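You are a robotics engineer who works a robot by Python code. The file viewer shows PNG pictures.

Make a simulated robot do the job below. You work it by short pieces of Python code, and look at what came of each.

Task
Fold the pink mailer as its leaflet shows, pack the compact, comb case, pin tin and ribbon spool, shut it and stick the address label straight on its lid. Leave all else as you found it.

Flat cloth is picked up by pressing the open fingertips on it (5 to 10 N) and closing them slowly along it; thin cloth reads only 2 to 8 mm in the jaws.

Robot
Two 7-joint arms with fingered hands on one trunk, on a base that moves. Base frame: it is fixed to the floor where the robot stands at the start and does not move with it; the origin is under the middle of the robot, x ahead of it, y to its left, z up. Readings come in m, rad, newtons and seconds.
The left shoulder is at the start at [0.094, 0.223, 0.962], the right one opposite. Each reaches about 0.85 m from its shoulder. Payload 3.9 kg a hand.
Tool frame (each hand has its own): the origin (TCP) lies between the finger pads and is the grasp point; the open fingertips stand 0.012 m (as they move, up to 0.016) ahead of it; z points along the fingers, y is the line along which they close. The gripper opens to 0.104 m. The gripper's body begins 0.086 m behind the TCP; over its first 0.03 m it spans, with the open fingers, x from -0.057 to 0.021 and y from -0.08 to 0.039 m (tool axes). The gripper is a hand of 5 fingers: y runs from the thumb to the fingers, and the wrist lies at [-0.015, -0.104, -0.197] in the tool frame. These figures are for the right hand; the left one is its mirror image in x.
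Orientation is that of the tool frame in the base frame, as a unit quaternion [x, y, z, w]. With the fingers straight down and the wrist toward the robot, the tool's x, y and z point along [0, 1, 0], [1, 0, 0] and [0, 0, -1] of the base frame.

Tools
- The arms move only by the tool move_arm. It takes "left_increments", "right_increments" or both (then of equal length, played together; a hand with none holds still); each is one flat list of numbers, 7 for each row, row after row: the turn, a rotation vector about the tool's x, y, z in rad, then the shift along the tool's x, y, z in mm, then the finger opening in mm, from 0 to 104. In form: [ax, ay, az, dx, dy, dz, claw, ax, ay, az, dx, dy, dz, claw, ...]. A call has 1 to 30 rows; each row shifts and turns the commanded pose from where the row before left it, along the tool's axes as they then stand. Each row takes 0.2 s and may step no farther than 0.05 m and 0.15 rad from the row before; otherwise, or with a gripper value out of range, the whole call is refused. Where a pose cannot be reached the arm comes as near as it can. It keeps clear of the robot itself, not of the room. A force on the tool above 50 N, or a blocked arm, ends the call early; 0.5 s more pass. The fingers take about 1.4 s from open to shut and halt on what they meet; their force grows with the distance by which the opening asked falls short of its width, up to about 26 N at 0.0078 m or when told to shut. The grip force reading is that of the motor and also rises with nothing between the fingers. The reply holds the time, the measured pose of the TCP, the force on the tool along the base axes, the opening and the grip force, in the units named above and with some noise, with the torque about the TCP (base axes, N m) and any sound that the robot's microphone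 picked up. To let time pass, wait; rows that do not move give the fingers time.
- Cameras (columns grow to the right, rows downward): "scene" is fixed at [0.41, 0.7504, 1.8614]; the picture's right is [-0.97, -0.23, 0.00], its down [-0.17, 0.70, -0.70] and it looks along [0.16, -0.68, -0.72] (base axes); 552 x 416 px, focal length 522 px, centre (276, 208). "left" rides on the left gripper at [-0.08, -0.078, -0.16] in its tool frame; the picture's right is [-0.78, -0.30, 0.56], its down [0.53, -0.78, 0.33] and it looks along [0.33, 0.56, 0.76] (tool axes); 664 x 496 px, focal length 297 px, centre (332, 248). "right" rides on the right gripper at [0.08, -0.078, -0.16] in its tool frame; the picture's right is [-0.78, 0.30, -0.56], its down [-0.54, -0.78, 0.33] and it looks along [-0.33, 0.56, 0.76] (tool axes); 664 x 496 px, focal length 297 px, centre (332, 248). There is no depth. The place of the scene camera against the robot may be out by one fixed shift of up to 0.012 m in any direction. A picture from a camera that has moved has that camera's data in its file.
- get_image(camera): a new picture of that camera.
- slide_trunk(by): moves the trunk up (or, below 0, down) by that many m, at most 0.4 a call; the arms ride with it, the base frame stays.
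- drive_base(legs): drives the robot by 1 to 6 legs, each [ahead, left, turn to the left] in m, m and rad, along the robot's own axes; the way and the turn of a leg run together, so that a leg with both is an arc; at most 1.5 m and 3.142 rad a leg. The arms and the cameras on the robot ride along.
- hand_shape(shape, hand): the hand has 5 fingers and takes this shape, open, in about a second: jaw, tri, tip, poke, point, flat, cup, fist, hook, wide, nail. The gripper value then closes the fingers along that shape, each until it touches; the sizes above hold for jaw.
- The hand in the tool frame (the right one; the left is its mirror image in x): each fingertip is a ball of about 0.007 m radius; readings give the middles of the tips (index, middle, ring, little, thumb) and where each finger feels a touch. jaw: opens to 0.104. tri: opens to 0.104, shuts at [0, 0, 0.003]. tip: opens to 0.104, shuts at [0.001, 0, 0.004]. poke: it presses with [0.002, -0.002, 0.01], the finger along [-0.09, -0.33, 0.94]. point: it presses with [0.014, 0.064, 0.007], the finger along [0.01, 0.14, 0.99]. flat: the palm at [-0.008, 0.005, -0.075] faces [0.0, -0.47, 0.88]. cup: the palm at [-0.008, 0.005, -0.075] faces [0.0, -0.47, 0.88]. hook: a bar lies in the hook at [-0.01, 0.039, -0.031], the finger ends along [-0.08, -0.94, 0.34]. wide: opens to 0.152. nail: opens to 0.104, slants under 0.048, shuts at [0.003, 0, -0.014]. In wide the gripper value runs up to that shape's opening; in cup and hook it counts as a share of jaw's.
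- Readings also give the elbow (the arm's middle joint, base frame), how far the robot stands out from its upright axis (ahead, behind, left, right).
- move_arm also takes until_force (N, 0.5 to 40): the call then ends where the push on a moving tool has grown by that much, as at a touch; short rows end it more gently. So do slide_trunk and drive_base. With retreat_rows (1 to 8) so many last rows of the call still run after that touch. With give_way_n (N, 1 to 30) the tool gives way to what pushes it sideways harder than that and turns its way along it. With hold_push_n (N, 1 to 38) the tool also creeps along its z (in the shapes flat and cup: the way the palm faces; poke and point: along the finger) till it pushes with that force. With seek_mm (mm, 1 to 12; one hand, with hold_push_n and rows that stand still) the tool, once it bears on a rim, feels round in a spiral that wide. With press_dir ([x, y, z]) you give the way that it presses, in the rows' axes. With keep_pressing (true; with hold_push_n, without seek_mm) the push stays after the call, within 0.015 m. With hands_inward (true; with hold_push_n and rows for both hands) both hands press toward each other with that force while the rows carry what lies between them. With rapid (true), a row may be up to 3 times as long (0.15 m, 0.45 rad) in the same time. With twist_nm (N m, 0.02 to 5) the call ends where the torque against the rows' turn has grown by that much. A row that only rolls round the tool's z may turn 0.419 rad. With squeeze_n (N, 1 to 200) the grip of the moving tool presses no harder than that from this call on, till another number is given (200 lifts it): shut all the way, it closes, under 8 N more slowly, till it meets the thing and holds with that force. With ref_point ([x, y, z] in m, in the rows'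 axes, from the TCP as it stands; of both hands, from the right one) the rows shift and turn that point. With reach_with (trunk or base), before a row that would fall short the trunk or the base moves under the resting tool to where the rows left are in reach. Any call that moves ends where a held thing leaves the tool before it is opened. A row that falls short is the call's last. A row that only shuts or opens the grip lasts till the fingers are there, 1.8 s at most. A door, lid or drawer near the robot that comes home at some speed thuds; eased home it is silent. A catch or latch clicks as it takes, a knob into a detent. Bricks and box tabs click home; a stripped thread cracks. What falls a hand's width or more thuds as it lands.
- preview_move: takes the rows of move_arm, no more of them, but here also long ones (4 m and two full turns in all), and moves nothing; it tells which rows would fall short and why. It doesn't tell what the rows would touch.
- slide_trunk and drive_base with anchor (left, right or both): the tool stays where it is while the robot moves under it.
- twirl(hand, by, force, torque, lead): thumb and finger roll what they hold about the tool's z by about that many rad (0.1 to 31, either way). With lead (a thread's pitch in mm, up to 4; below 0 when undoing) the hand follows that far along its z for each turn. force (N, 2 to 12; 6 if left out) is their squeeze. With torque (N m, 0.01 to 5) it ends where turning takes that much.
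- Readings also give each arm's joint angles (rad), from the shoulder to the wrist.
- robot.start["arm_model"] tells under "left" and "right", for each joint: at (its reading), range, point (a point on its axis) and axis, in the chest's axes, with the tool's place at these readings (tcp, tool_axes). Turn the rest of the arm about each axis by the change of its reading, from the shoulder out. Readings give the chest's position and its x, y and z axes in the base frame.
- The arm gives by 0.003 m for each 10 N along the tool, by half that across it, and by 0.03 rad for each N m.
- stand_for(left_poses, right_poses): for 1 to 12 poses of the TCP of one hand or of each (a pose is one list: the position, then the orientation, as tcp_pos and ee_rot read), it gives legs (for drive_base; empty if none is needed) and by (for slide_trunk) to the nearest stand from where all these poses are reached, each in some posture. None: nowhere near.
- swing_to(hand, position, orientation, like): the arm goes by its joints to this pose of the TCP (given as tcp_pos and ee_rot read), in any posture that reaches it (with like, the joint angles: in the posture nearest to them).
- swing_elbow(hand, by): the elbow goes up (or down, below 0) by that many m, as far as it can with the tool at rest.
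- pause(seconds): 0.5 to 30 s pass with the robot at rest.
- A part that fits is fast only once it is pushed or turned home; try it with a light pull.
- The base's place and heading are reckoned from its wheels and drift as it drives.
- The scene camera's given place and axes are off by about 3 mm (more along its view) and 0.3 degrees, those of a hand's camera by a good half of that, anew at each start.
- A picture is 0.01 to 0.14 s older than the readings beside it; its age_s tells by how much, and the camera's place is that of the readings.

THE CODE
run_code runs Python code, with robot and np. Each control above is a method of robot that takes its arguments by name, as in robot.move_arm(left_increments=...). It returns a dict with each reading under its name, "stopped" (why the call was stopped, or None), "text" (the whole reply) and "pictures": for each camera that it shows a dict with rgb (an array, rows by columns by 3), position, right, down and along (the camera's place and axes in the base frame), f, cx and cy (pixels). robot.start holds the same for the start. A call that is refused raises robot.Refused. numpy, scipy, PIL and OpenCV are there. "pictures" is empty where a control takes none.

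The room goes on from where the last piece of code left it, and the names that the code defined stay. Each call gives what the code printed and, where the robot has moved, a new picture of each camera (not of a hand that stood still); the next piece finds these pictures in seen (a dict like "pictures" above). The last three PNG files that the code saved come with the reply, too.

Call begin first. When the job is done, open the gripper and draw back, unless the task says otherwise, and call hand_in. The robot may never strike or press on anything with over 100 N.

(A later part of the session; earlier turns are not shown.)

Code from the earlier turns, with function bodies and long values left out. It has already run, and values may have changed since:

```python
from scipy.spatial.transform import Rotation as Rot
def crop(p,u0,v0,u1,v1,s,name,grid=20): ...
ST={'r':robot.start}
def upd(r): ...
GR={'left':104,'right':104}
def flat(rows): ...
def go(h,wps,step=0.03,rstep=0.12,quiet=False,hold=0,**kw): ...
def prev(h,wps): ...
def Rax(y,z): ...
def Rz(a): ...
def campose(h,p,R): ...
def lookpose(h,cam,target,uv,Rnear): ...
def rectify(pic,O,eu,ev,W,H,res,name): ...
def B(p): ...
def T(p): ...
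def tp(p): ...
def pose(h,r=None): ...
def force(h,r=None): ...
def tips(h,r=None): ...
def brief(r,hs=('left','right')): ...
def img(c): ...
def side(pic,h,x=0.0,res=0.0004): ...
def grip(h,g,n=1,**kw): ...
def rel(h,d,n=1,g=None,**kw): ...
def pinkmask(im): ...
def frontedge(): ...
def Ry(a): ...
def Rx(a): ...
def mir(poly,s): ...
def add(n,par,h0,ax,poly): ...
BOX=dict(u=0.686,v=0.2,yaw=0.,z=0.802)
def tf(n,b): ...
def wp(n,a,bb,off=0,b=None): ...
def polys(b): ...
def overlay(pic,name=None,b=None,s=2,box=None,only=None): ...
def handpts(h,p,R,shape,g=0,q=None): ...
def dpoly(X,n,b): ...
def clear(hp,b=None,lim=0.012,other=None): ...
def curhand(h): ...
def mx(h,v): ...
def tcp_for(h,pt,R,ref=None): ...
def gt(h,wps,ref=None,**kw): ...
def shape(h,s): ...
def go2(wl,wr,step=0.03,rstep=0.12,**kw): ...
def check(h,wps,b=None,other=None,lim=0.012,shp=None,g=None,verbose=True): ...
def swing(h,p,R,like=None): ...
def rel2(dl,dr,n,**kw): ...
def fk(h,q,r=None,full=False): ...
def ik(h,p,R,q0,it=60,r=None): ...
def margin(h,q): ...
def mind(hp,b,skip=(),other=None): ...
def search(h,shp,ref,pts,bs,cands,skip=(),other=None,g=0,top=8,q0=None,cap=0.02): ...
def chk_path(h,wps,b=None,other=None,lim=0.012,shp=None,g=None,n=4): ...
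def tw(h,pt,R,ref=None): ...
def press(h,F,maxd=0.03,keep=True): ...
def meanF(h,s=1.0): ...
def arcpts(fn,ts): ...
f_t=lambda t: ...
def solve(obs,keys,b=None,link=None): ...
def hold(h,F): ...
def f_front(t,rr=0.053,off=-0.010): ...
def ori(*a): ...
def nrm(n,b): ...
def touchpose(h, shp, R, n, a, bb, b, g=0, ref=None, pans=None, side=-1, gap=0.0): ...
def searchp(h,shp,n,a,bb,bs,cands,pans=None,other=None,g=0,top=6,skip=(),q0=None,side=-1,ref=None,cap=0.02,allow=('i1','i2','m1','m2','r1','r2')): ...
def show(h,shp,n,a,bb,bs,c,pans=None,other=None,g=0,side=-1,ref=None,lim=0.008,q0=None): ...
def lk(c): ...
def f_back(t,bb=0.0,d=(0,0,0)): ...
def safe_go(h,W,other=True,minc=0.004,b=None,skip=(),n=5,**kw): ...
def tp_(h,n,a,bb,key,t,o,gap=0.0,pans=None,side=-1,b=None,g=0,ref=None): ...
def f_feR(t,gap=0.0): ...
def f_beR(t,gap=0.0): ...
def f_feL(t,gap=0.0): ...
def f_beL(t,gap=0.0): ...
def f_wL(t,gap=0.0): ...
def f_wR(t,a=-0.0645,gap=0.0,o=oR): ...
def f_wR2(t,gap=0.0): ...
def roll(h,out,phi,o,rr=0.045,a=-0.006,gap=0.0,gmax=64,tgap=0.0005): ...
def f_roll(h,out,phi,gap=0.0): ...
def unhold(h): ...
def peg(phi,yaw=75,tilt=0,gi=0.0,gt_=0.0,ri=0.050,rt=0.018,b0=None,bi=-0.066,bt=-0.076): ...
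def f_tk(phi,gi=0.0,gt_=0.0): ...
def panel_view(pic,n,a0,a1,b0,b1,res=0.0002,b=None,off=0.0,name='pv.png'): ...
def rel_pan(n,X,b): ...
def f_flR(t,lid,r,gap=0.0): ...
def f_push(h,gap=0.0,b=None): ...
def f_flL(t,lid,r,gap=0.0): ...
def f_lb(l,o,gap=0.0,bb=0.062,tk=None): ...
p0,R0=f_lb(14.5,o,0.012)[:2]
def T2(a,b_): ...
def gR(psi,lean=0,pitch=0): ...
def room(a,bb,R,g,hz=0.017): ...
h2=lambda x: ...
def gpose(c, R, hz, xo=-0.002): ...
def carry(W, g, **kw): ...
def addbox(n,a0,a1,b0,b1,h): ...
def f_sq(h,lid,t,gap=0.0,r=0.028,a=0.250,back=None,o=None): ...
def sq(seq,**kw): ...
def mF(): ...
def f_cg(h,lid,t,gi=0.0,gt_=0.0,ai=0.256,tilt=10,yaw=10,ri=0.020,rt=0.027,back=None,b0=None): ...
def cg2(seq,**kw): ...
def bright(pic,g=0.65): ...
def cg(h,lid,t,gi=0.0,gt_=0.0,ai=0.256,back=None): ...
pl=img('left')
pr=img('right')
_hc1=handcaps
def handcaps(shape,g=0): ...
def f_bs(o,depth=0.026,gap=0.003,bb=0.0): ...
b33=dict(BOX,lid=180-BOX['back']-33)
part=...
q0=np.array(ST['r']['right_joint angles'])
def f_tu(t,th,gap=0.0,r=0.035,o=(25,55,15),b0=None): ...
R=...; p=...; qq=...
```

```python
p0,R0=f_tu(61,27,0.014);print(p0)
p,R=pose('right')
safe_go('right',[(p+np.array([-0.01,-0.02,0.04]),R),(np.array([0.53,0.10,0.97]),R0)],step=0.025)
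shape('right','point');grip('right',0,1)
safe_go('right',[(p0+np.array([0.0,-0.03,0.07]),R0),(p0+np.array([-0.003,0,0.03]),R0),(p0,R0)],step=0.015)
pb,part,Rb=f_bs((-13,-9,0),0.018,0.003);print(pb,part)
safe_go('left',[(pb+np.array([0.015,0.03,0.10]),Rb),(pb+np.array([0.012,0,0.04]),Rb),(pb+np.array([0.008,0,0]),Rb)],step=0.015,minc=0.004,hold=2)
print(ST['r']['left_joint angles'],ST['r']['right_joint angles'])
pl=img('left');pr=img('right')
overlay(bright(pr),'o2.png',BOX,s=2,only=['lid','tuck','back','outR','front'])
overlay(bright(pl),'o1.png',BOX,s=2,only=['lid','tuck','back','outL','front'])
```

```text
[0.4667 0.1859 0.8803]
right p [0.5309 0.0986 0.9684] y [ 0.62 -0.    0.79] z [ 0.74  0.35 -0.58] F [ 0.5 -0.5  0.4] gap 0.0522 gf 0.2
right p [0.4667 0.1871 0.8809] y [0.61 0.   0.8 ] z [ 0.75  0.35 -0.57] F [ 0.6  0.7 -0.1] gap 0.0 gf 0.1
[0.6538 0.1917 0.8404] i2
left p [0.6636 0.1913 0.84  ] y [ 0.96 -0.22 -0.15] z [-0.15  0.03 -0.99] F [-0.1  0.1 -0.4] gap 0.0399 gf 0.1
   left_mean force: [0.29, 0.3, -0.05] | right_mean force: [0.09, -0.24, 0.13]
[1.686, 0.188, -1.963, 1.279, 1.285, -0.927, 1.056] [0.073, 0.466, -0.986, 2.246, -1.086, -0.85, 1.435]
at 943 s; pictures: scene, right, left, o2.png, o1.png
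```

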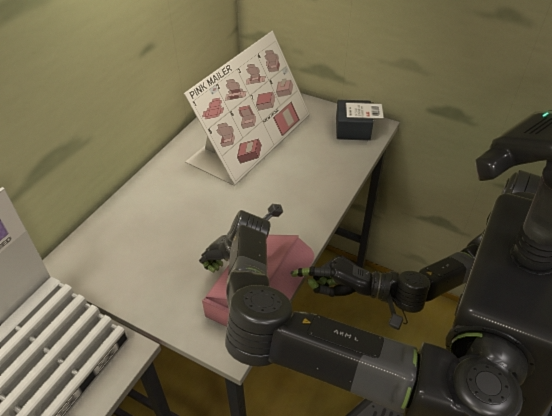

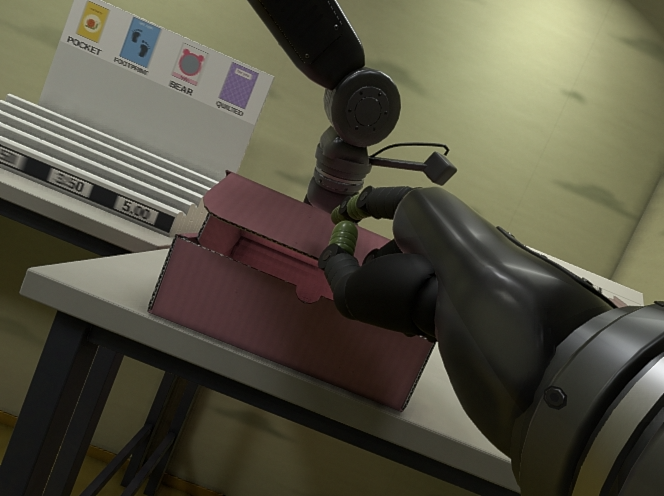

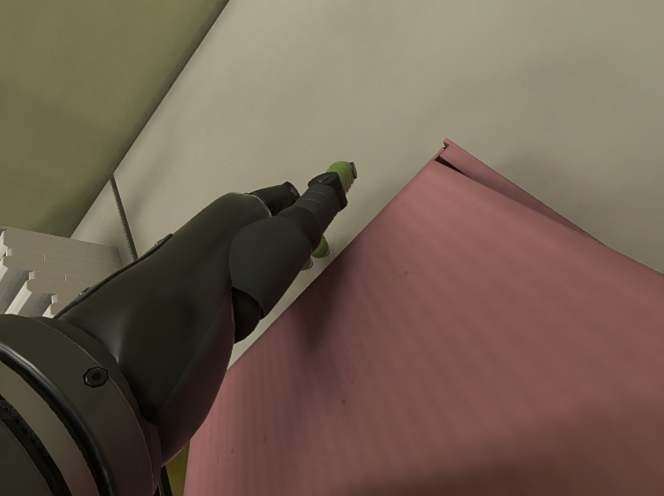

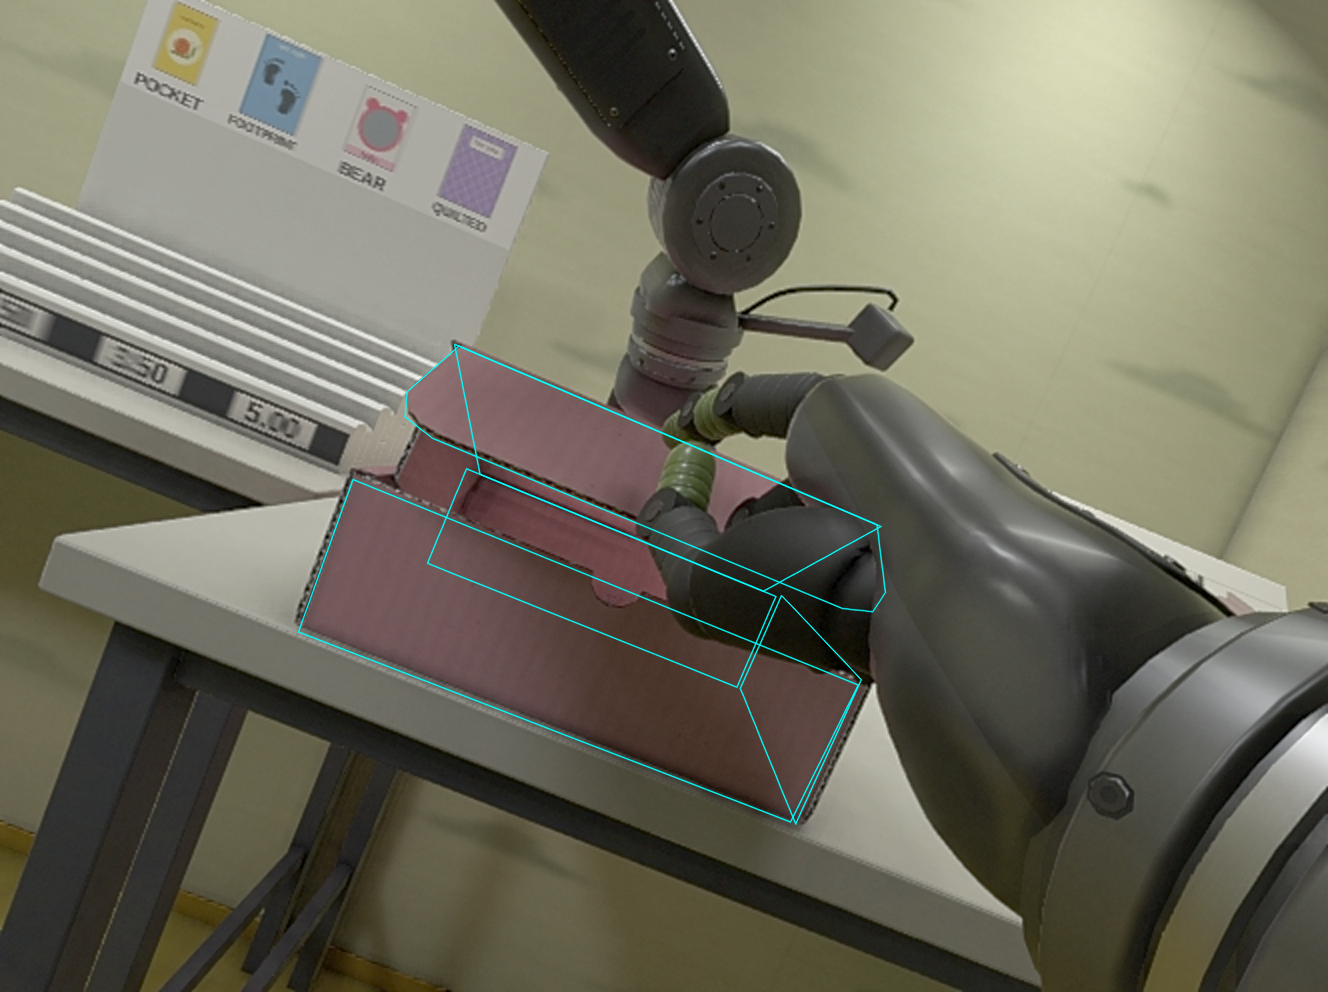

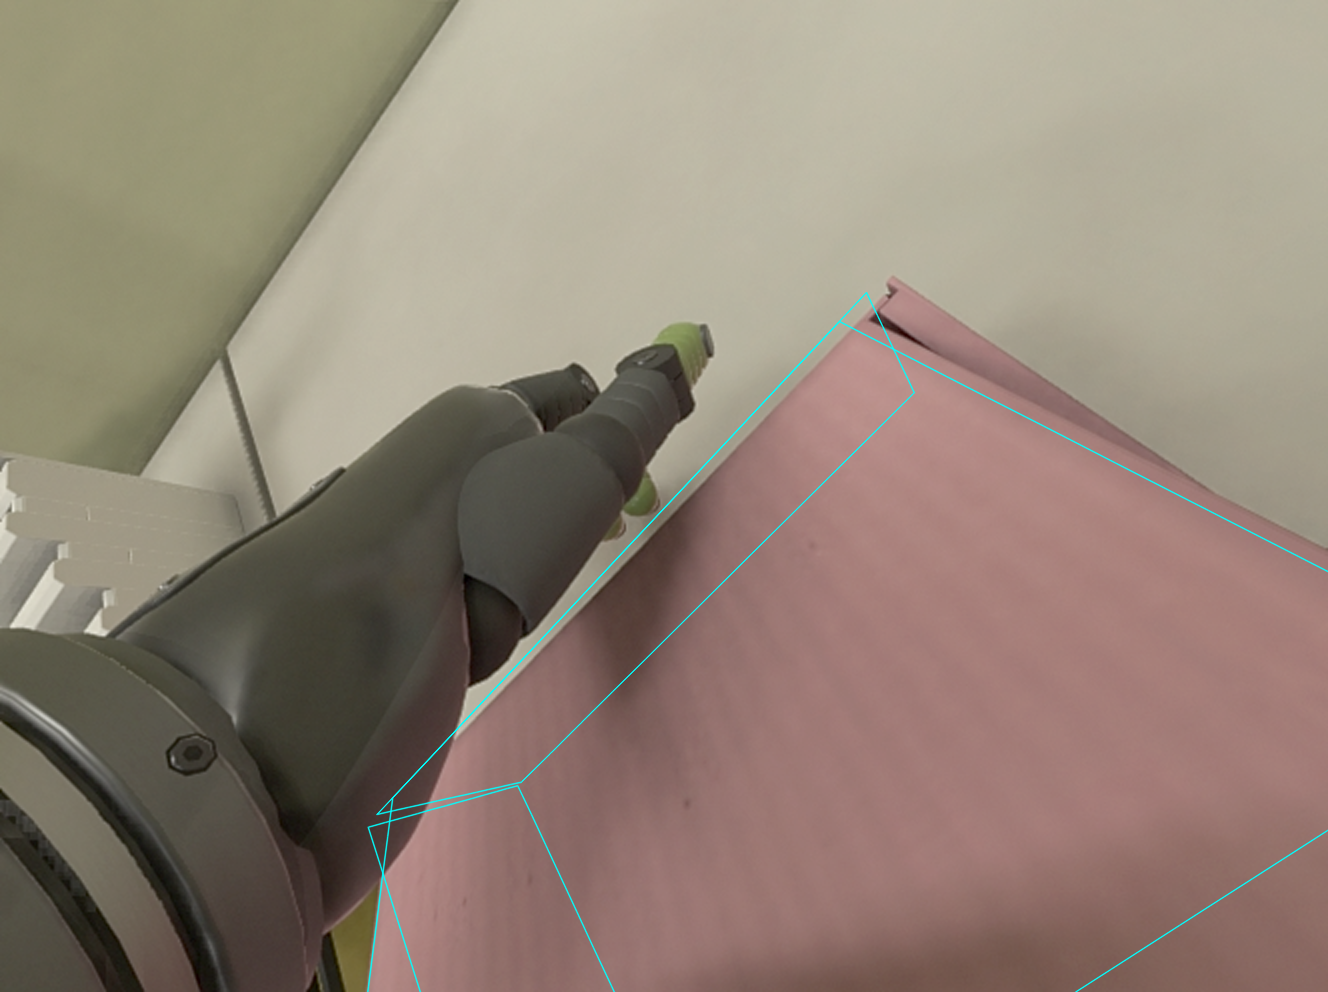

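```python
r=go('left',[(pb+np.array([-0.003,0,0]),Rb)],step=0.003,hold=2)
for t,th in ((61,27),(72,28),(84,29.5),(95,30),(104,29.5)):
    b0=dict(BOX,u=BOX['u']+0.002*(t>70))
    r=go('right',[f_tu(t,th,b0=b0)],step=0.003,hold=2,quiet=True)
    print(t,th,T(np.array(r['right_mean force'])).round(1),T(np.array(r['left_mean force'])).round(1),r.get('right_touch'),r.get('left_touch'))
    if np.linalg.norm(r['right_mean force'])>7: break
pl=img('left');pr=img('right');b=dict(b0,tuck=t,lid=180-BOX['back']-th)
overlay(bright(pr),'o2.png',b,s=3,box=(120,130,480,430),only=['lid','tuck','front'])
overlay(bright(img('scene')),'o1.png',b,s=5,box=(180,180,340,350),only=['lid','tuck','front'])
```

```text
left p [0.6493 0.1914 0.8426] y [ 0.96 -0.22 -0.15] z [-0.15  0.04 -0.99] F [ 0.9 -0.3 -0.5] gap 0.0399 gf 0.1
   left_mean force: [-0.11, -0.35, -0.08] | right_mean force: [-0.24, 0.22, 0.17]
61 27 [-0.4 -0.2  0.5] [-0.2 -0.   0.2] None None
72 28 [-0.9 -0.2  0.6] [-0.  -0.3  0.1] [[0.012, 0.0615, 0.0055], None, None, None, None] None
84 29.5 [-1.6  0.   1.5] [ 0.7 -0.3 -0.2] [[0.0131, 0.0636, 0.0049], None, None, None, None] [[-0.0095, 0.0278, -0.0152], None, None, None, None]
95 30 [-4.6  0.3  2.2] [ 3.4 -0.3  0.3] [[0.0112, 0.0699, 0.0047], None, None, None, None] [[-0.0115, 0.0302, -0.0117], None, None, None, None]
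104 29.5 [-5.7  0.9  2.7] [ 4.5 -1.3 -0.2] [[0.0109, 0.0671, 0.006], None, None, None, None] [[-0.0112, 0.0288, -0.0107], None, None, None, None]
at 953 s; pictures: scene, right, left, o2.png, o1.png
```

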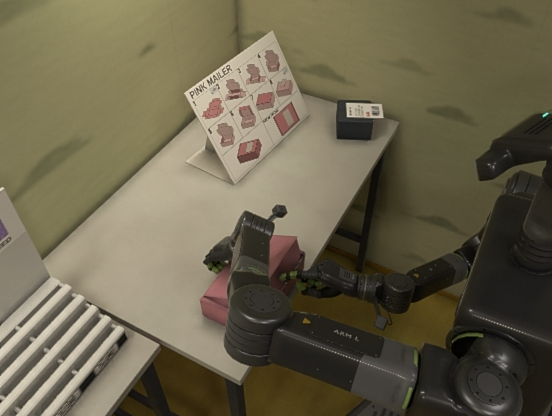

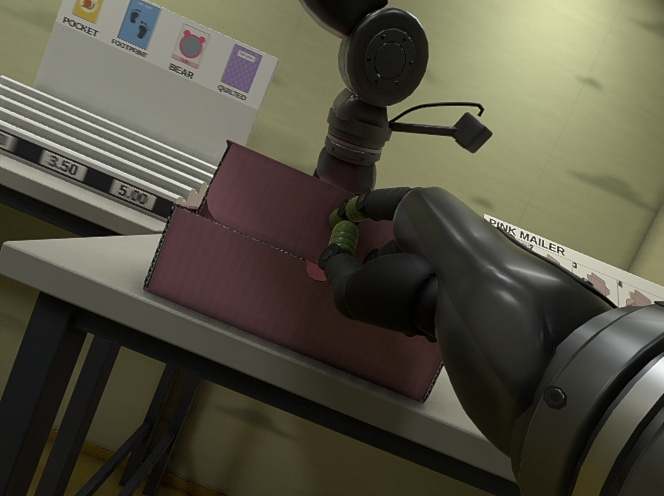

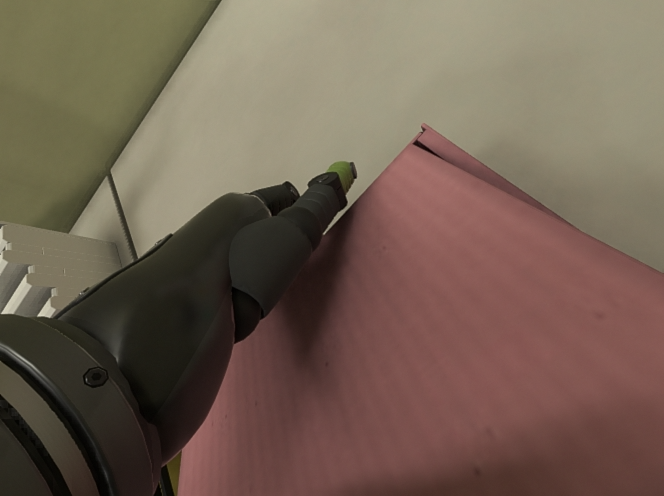

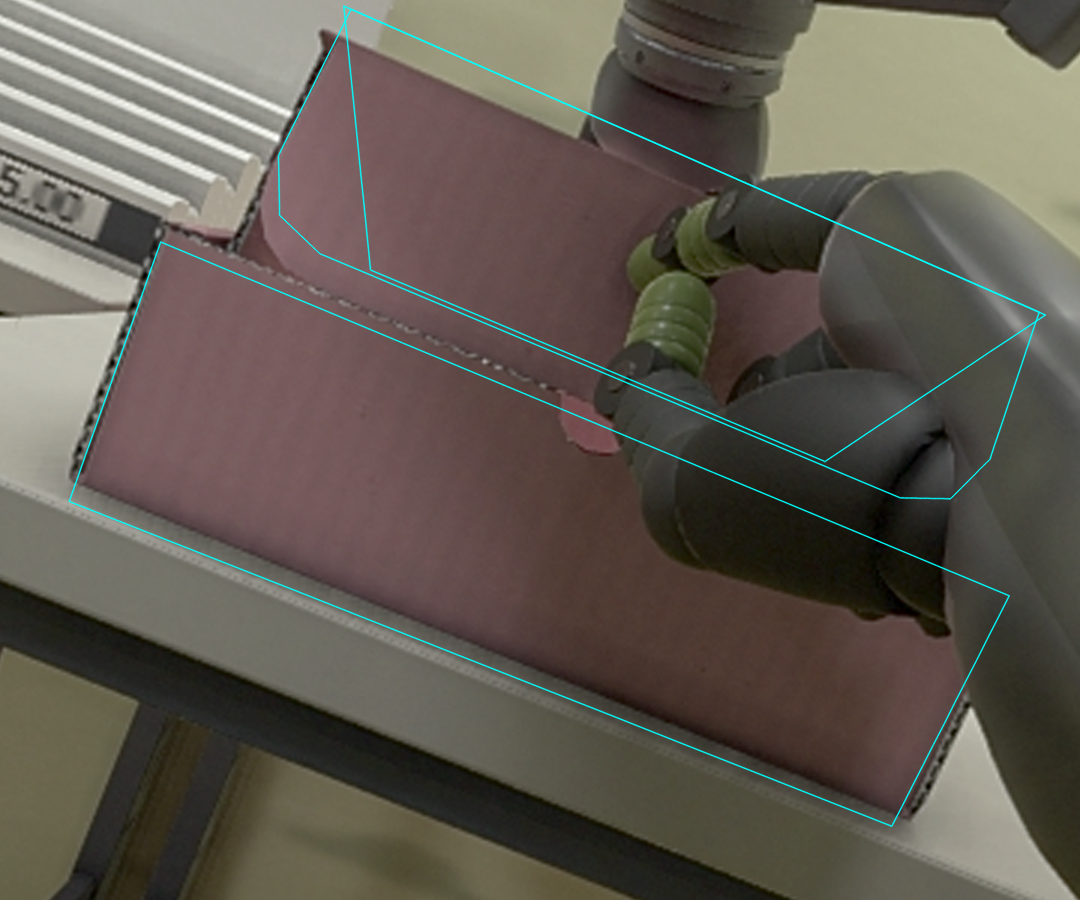

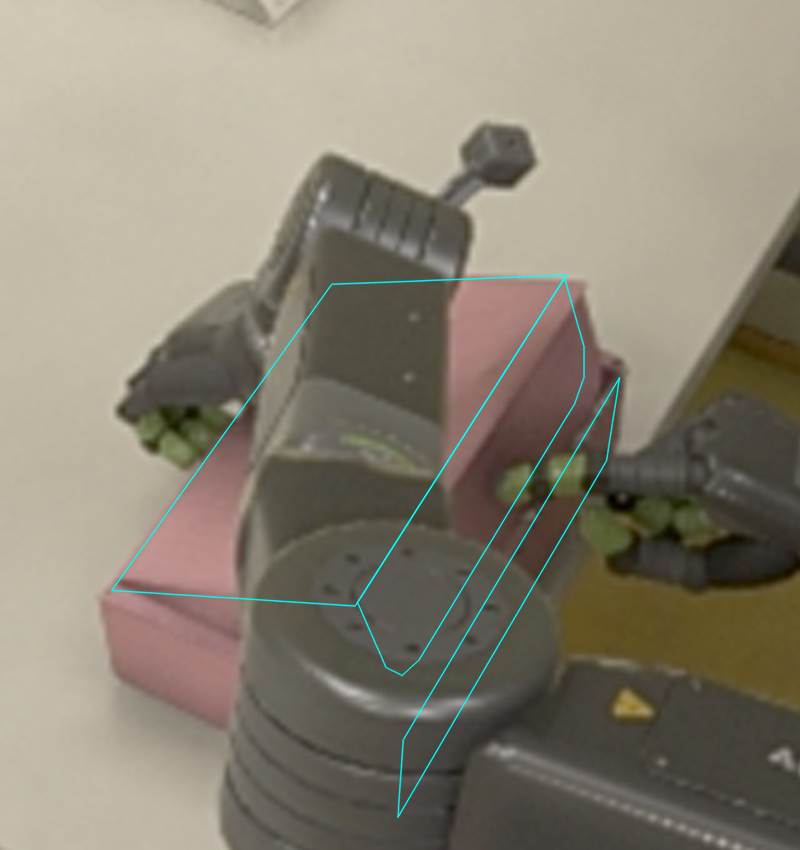

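```python
print(pr['position'],tips('right')[0],tips('left')[0])
_=crop(bright(pr,0.55),160,130,340,300,6,'o1.png');_=crop(bright(img('scene'),0.6),255,225,325,305,12,'o2.png')
obs=[(pr,'base',-0.0755,0.117,144,290),(pr,'base',-0.0755,-0.117,424,402),(pr,'front',-0.145,0.113,174,205),(pr,'lid',0.29,0.106,227,141),(pl,'ridR',0.074,-0.184,423,124)]
b=solve(obs[:4],['lid','u','v','yaw'],dict(BOX))
```

```text
[0.3072 0.2067 0.9038] [0.5286 0.2011 0.9078] [0.6862 0.1771 0.8536]
{'lid': 66.2359, 'u': 0.6078, 'v': 0.2002, 'yaw': 0.0326} res [-2.8  1.7 -4.3  2.4  3.7  2.4  0.3  0.2]
at 953 s; pictures: o1.png, o2.png
```

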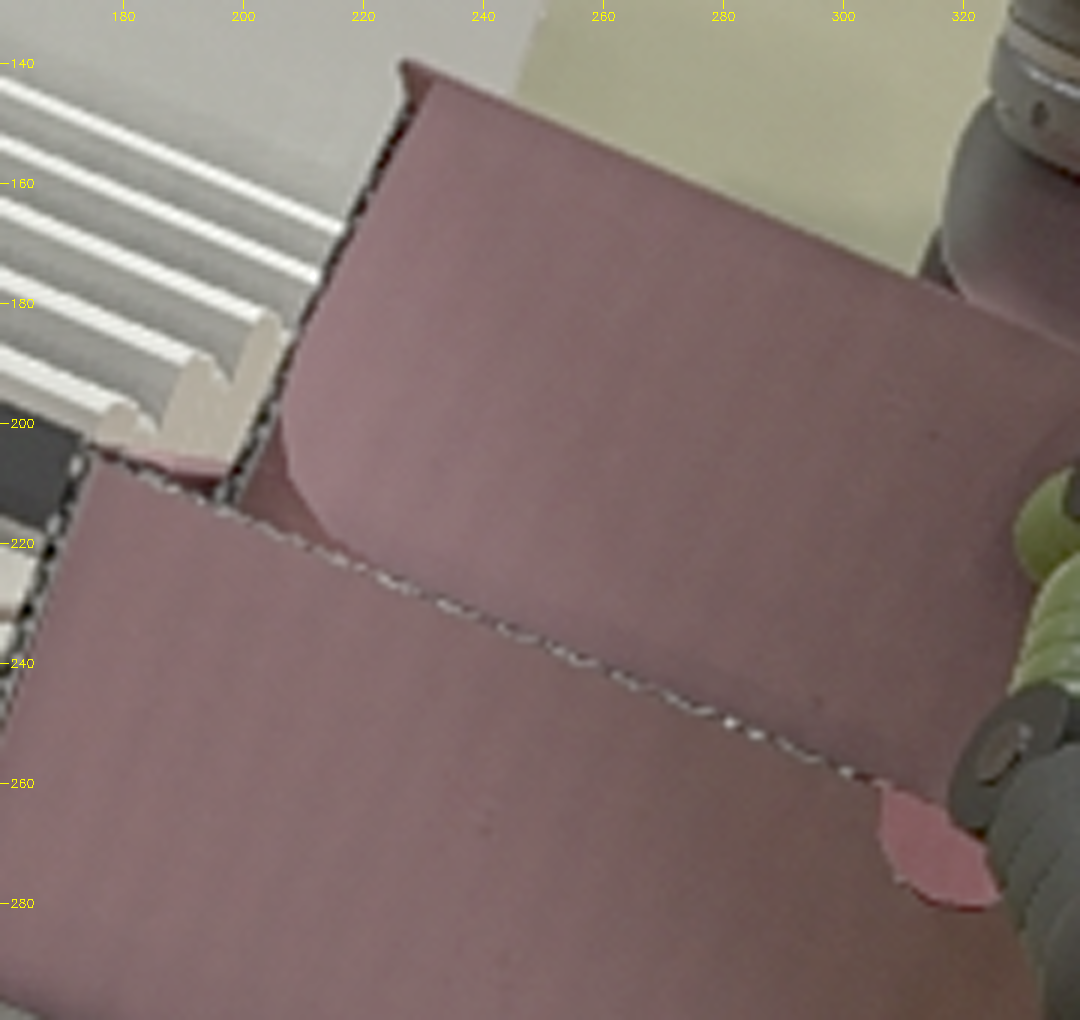

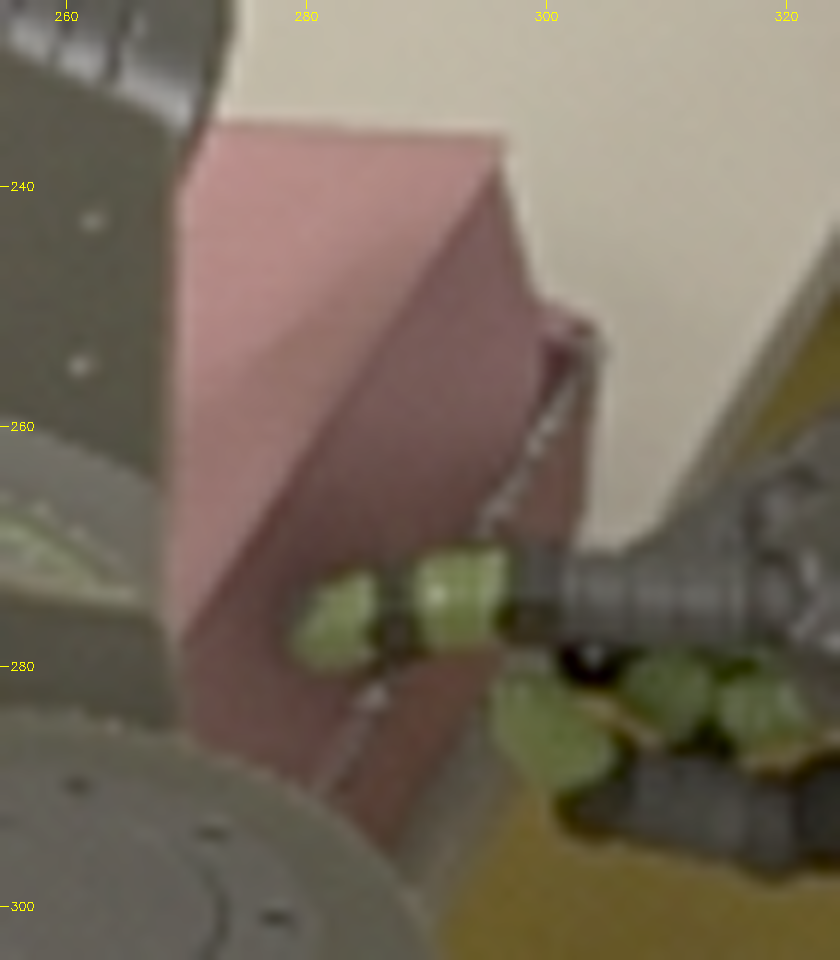

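```python
def st():
    r=ST['r'];print(tips('right')[0],T(np.array(r['right_mean force'])).round(1),T(np.array(r['left_mean force'])).round(1),r.get('right_touch'))
def relh(h,d,n,hold=3,**kw):
    p,R=pose(h);g=GR[h];row=[0,0,0]+list(R.inv().apply(np.array(d,float))*1000/n)+[g]
    return upd(robot.move_arm(**{h+'_increments':flat([row]*n+[[0]*6+[g]]*hold)},**kw))
relh('right',[0.0035,0,0.0005],3);st()
a=crop(bright(img('right'),0.55),160,130,340,300,4,'o1.png')
relh('right',[-0.001,0,-0.005],4);st()
a=crop(bright(img('right'),0.55),160,130,340,300,4,'o2.png')
```

```text
[0.534  0.2005 0.9101] [-6.8  1.7  2.4] [ 5.6 -1.8 -0.7] [[0.0097, 0.0705, 0.0053], None, None, None, None]
[0.5326 0.2001 0.9043] [-6.3  0.6  2.3] [ 6.3 -1.3 -1.1] [[0.0102, 0.0689, 0.0046], None, None, None, None]
at 956 s; pictures: scene, right, o1.png, o2.png
```

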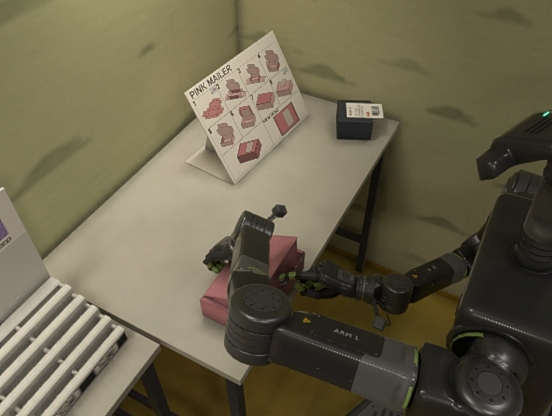

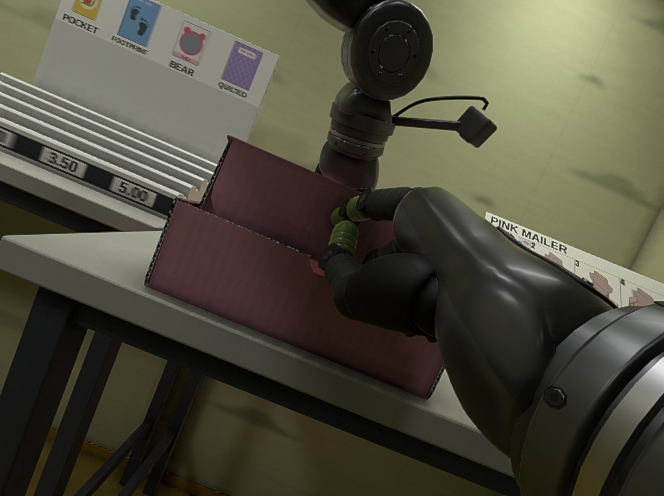

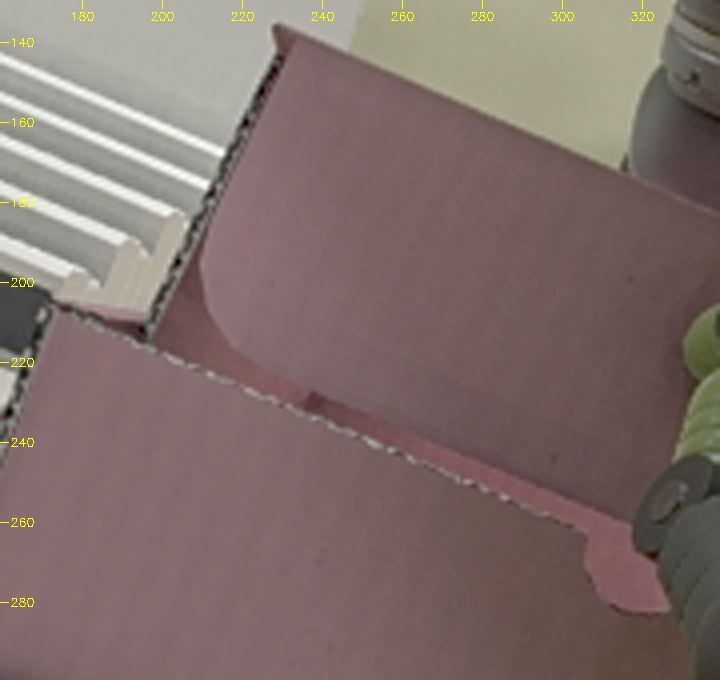

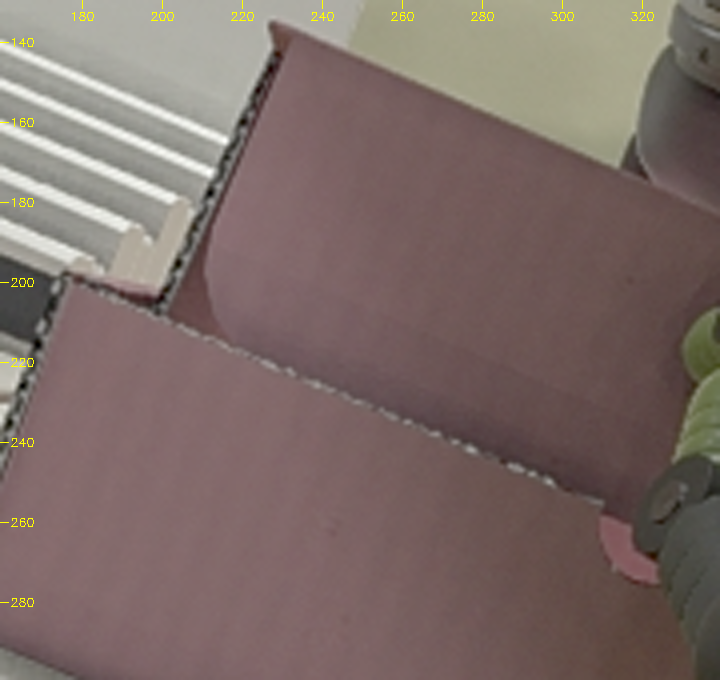

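```python
relh('right',[-0.003,0,-0.009],6,until_force=5);st()
relh('right',[-0.003,0,-0.009],6,until_force=5);st()
a=crop(bright(img('right'),0.55),140,110,360,300,4,'o1.png')
relh('right',[-0.012,0,0.0],8);st()
a=crop(bright(img('right'),0.55),140,110,360,300,4,'o2.png')
```

```text
[0.532  0.2002 0.893 ] [-4.   0.2  2. ] [ 5.2 -1.  -1. ] [[0.0102, 0.0687, 0.0049], None, None, None, None]
[0.5288 0.1993 0.8843] [-2.8  0.4  1. ] [ 3.  -0.3 -0.6] [[0.0098, 0.0683, 0.0052], None, None, None, None]
[0.5166 0.1997 0.8826] [-0.3 -0.1  0.2] [ 0.3 -0.1  0.5] None
at 963 s; pictures: scene, right, o1.png, o2.png
```

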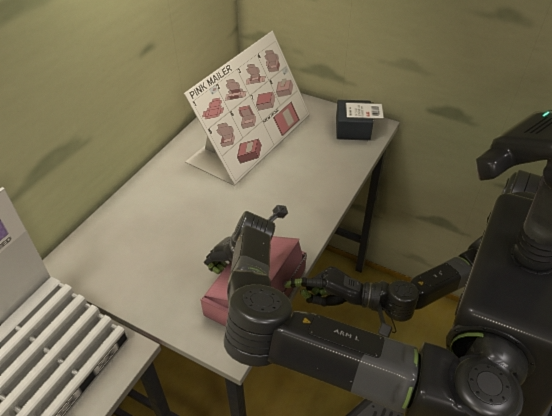

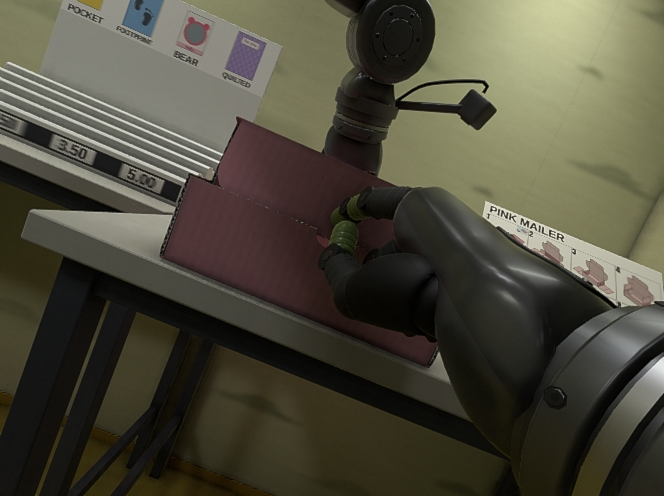

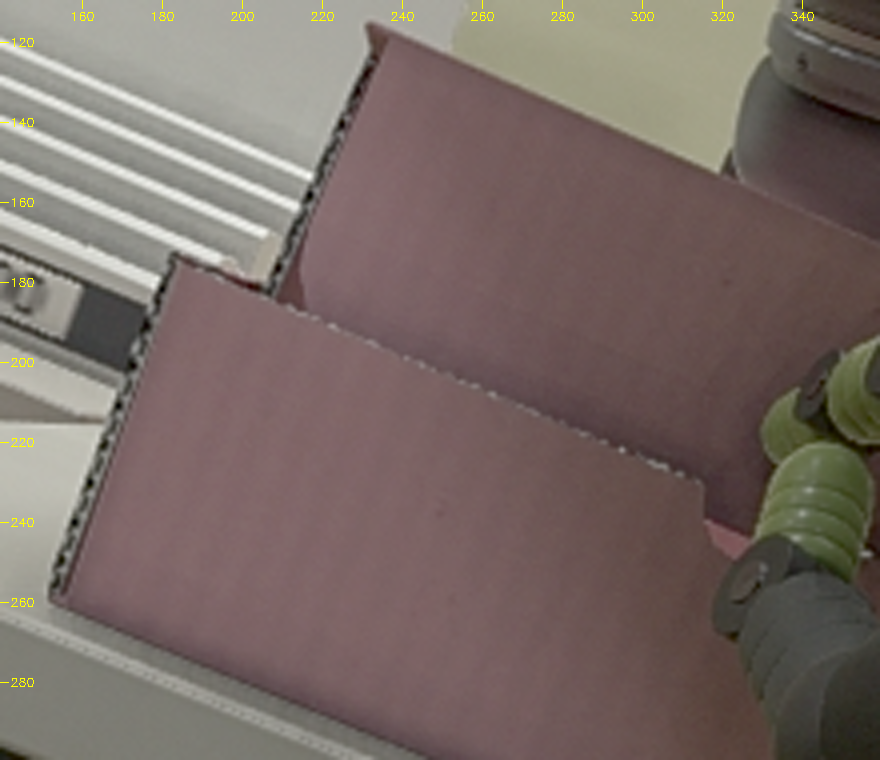

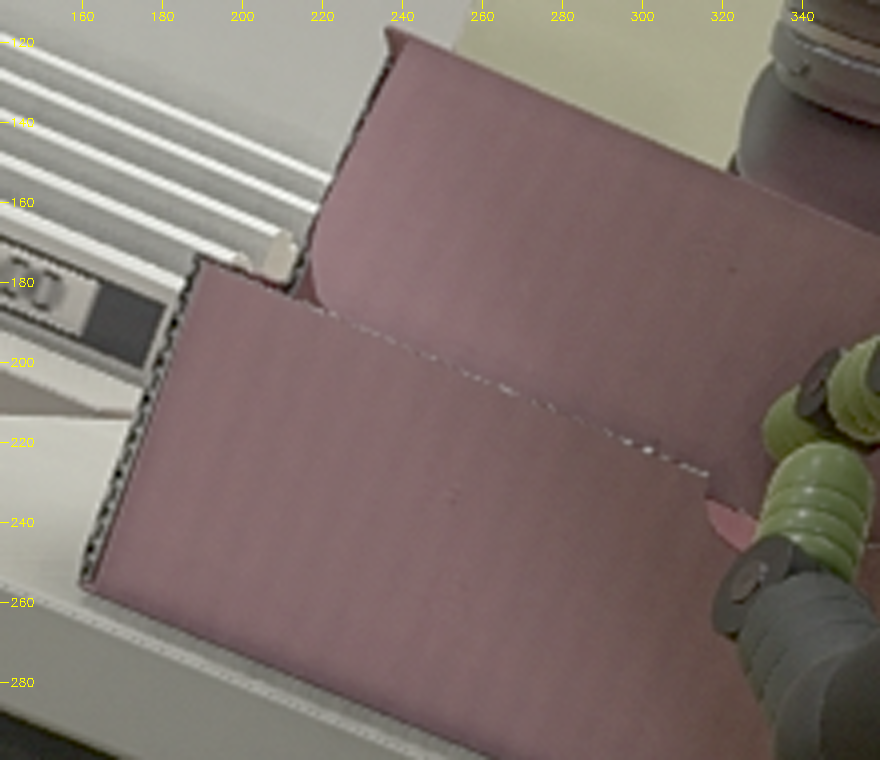

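```python
BOX.update(u=0.604,v=0.2,yaw=0.3,back=89,lid=68.5,tuck=100)
def f_ld(th,gap=0.0,o=(25,38,15),a=0.276,bb=-0.005):
    b=dict(BOX,lid=180-BOX['back']-th,tuck=np.interp(th,[0,22],[89,100]));R=ori(*o)
    return touchpose('right','point',R,'lid',a,bb,b,0,None,['lid','tuck'],-1,gap)[0],R
q=np.array(ST['r']['right_joint angles'])
for th in (22.5,12,0):
    p,R=f_ld(th);q,e=ik('right',p,R,q,it=100);b=dict(BOX,lid=91-th,tuck=np.interp(th,[0,22],[89,100]))
    print(th,p.round(3),round(e,4),round(margin('right',q),2),mind(handpts('right',p,R,'point',0,q),b,[('*',['i2'])],curhand('left')))
p,R=pose('right');p0,R0=f_ld(22.5,0.008)
W=[(p+np.array([-0.004,0,0.035]),R),(np.array([p[0]+0.002,p[1],p0[2]]),R*Rot.from_rotvec((R.inv()*R0).as_rotvec()*0.3)),(p0+np.array([-0.005,0,0.006]),R0),(p0,R0)]
safe_go('right',W,step=0.015,minc=0.002,hold=1)
```

```text
22.5 [0.51  0.176 0.887] 0.0001 0.22 (np.float64(0.007737648929762312), 'lid/i1')
12 [0.501 0.176 0.864] 0.0 0.25 (np.float64(0.010126480576001164), 'lid/i1')
0 [0.496 0.176 0.836] 0.0 0.3 (np.float64(0.010053297269309964), 'front/l0')
right p [0.5139 0.1734 0.895 ] y [0.8  0.09 0.59] z [ 0.55  0.27 -0.79] F [-1.3 -1.6 -0.2] gap 0.0959 gf 0.0
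at 965 s; pictures: scene, right
```

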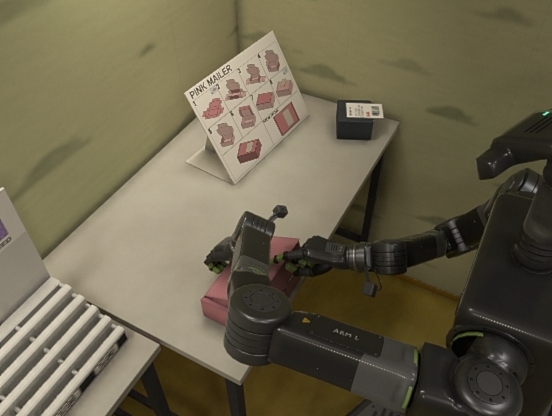

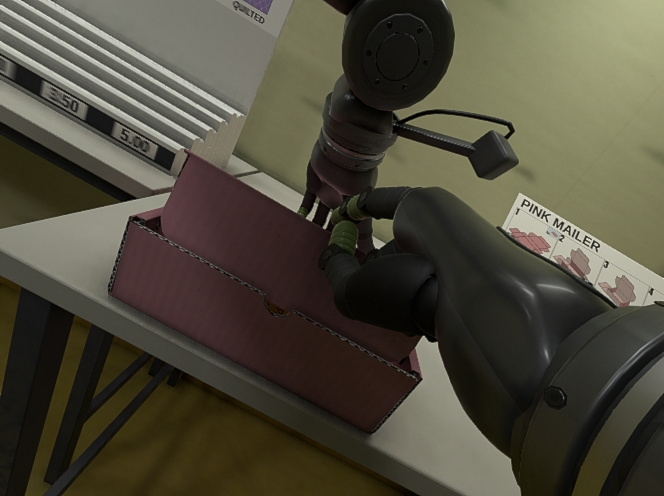

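```python
for th in (18,12,7,3):
    r=go('right',[f_ld(th)],step=0.003,hold=2,quiet=True,until_force=9);print(th,r['stopped'],[ (k,v) for k,v in r.items() if 'sound' in k or 'heard' in k]);
    if r['stopped']: break
    st()
print(r['text'][-600:])
pr=img('right');_=crop(bright(pr,0.6),60,110,460,440,3,'o1.png')
```

```text
18 None []
[0.552  0.1952 0.9166] [ 1.5 -0.9  1.7] [ 0.2 -0.  -0. ] [[0.0136, 0.0591, 0.0035], None, None, None, None]
12 None []
[0.5467 0.1937 0.9036] [1.4 0.6 1.7] [-0.5 -0.4  0. ] [[0.0126, 0.0596, 0.0036], None, None, None, None]
7 None []
[0.5453 0.1955 0.8912] [-0.2 -0.3  1.6] [ 0.2 -0.1 -0.1] [[0.0136, 0.058, 0.0043], None, None, None, None]
3 None []
[0.5446 0.1946 0.8807] [1.2 0.5 1.4] [ 0.1 -0.3  0.5] [[0.013, 0.0581, 0.0037], None, None, None, None]
.0106, -0.0059, -0.0575], [-0.0251, -0.0098, -0.0631], [-0.0367, -0.0103, -0.0666], [0.0164, 0.031, -0.0266]]
right_touch: [[0.013, 0.0581, 0.0037], -, -, -, -]
right_joint angles: [0.229, 0.452, -0.951, 2.222, -0.567, -1.03, 1.119]
right_elbow: [0.1263, -0.1913, 0.8494]
right joints allow a turn about the tool's z of: [0.873, -2.094]
trunk travel left (down, up): [-0.262, 0.13]
robot x, y, heading: [0.1274, 0.1701, -0.259]
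stands out: [0.654, 0.388, 0.346, 0.426]
chest position: [0.118, 0.173, 1.1469]
chest axes: [[0.9654, -0.2534, -0.0624], [0.2539, 0.9672, 0.0004], [0.0603, -0.0162, 0.998]]
at 972 s; pictures: scene, right, o1.png
```

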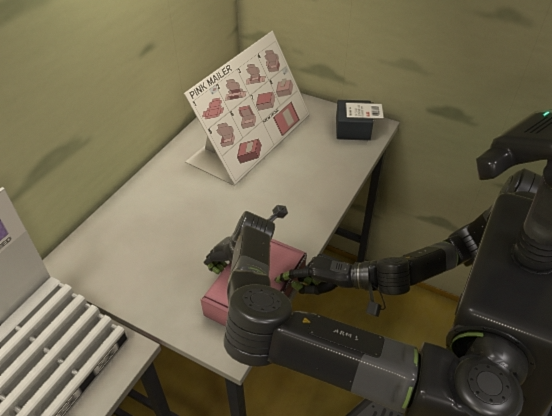

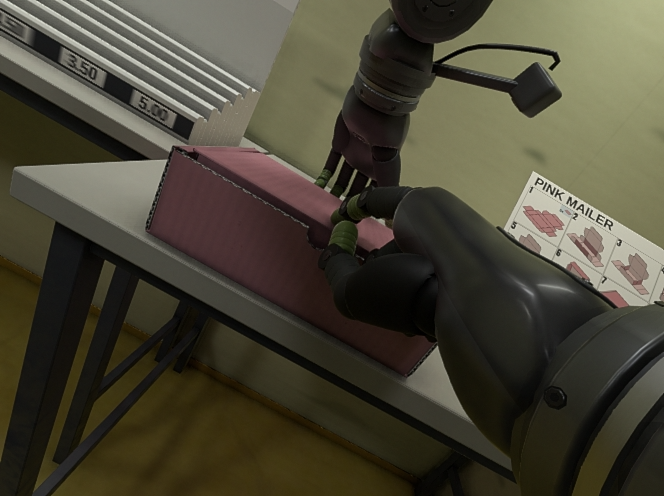

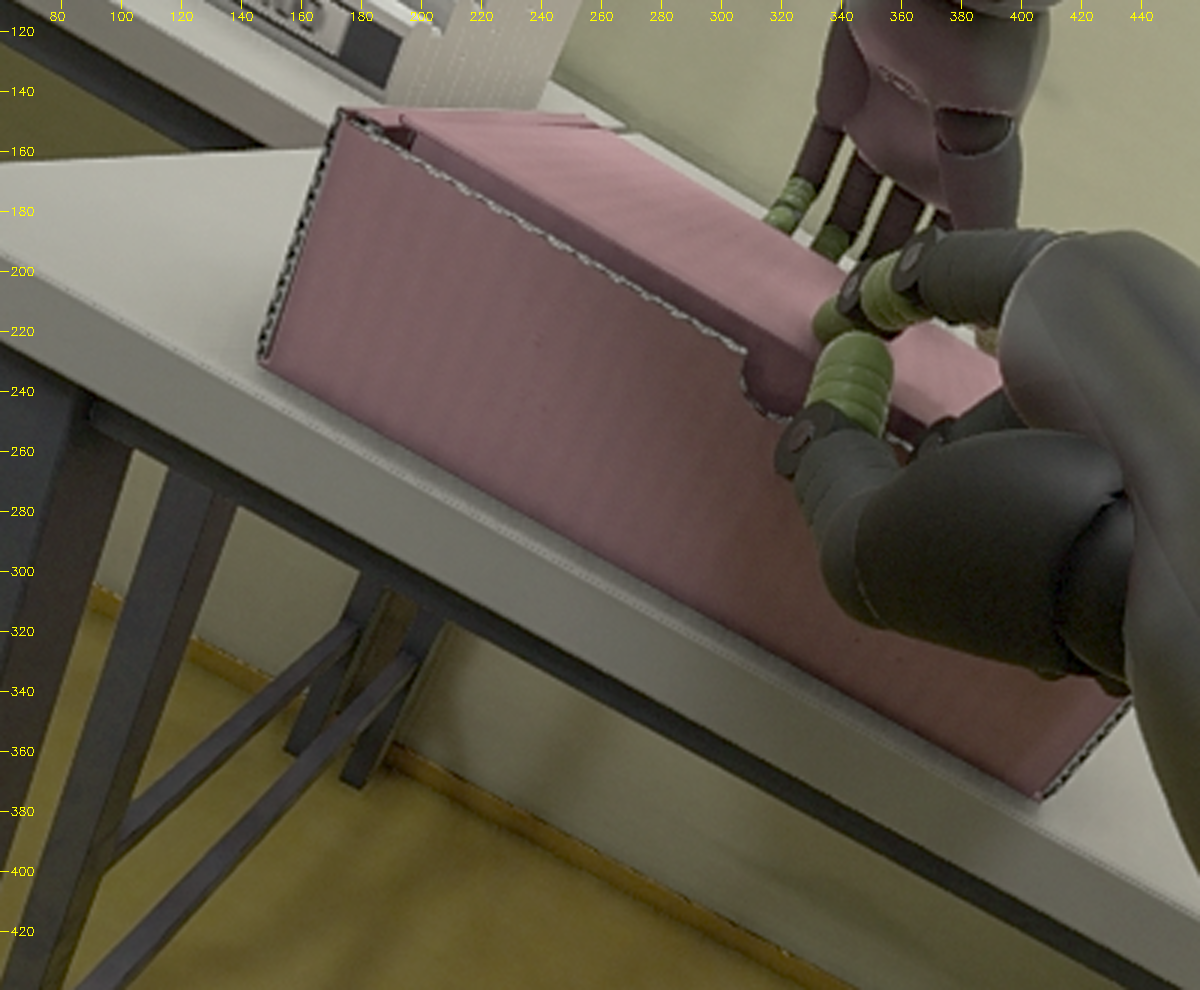

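```python
r=rel('right',[0,0,-0.012],12,until_force=5);print(r['stopped']);print([l for l in r['text'].split('\n') if 'sound' in l or 'click' in l or 'hear' in l])
r=upd(robot.pause(seconds=8));st()
_=crop(bright(img('right'),0.6),120,110,460,400,3,'o1.png')
r=relh('right',[0,0,0.012],6);st()
r=upd(robot.pause(seconds=3));st()
_=crop(bright(img('right'),0.6),120,110,460,400,3,'o2.png')
```

```text
None
[]
[0.5438 0.1942 0.8728] [0.  0.7 3.4] [-0. -0.  0.] [[0.0134, 0.06, 0.0038], None, None, None, None]
[0.5442 0.1944 0.8805] [-0.4  0.  -0. ] [-0.1 -0.5 -0.2] None
[0.5442 0.1945 0.8803] [ 0.1 -0.  -0.1] [ 0.  0. -0.] None
at 988 s; pictures: scene, o1.png, o2.png
```

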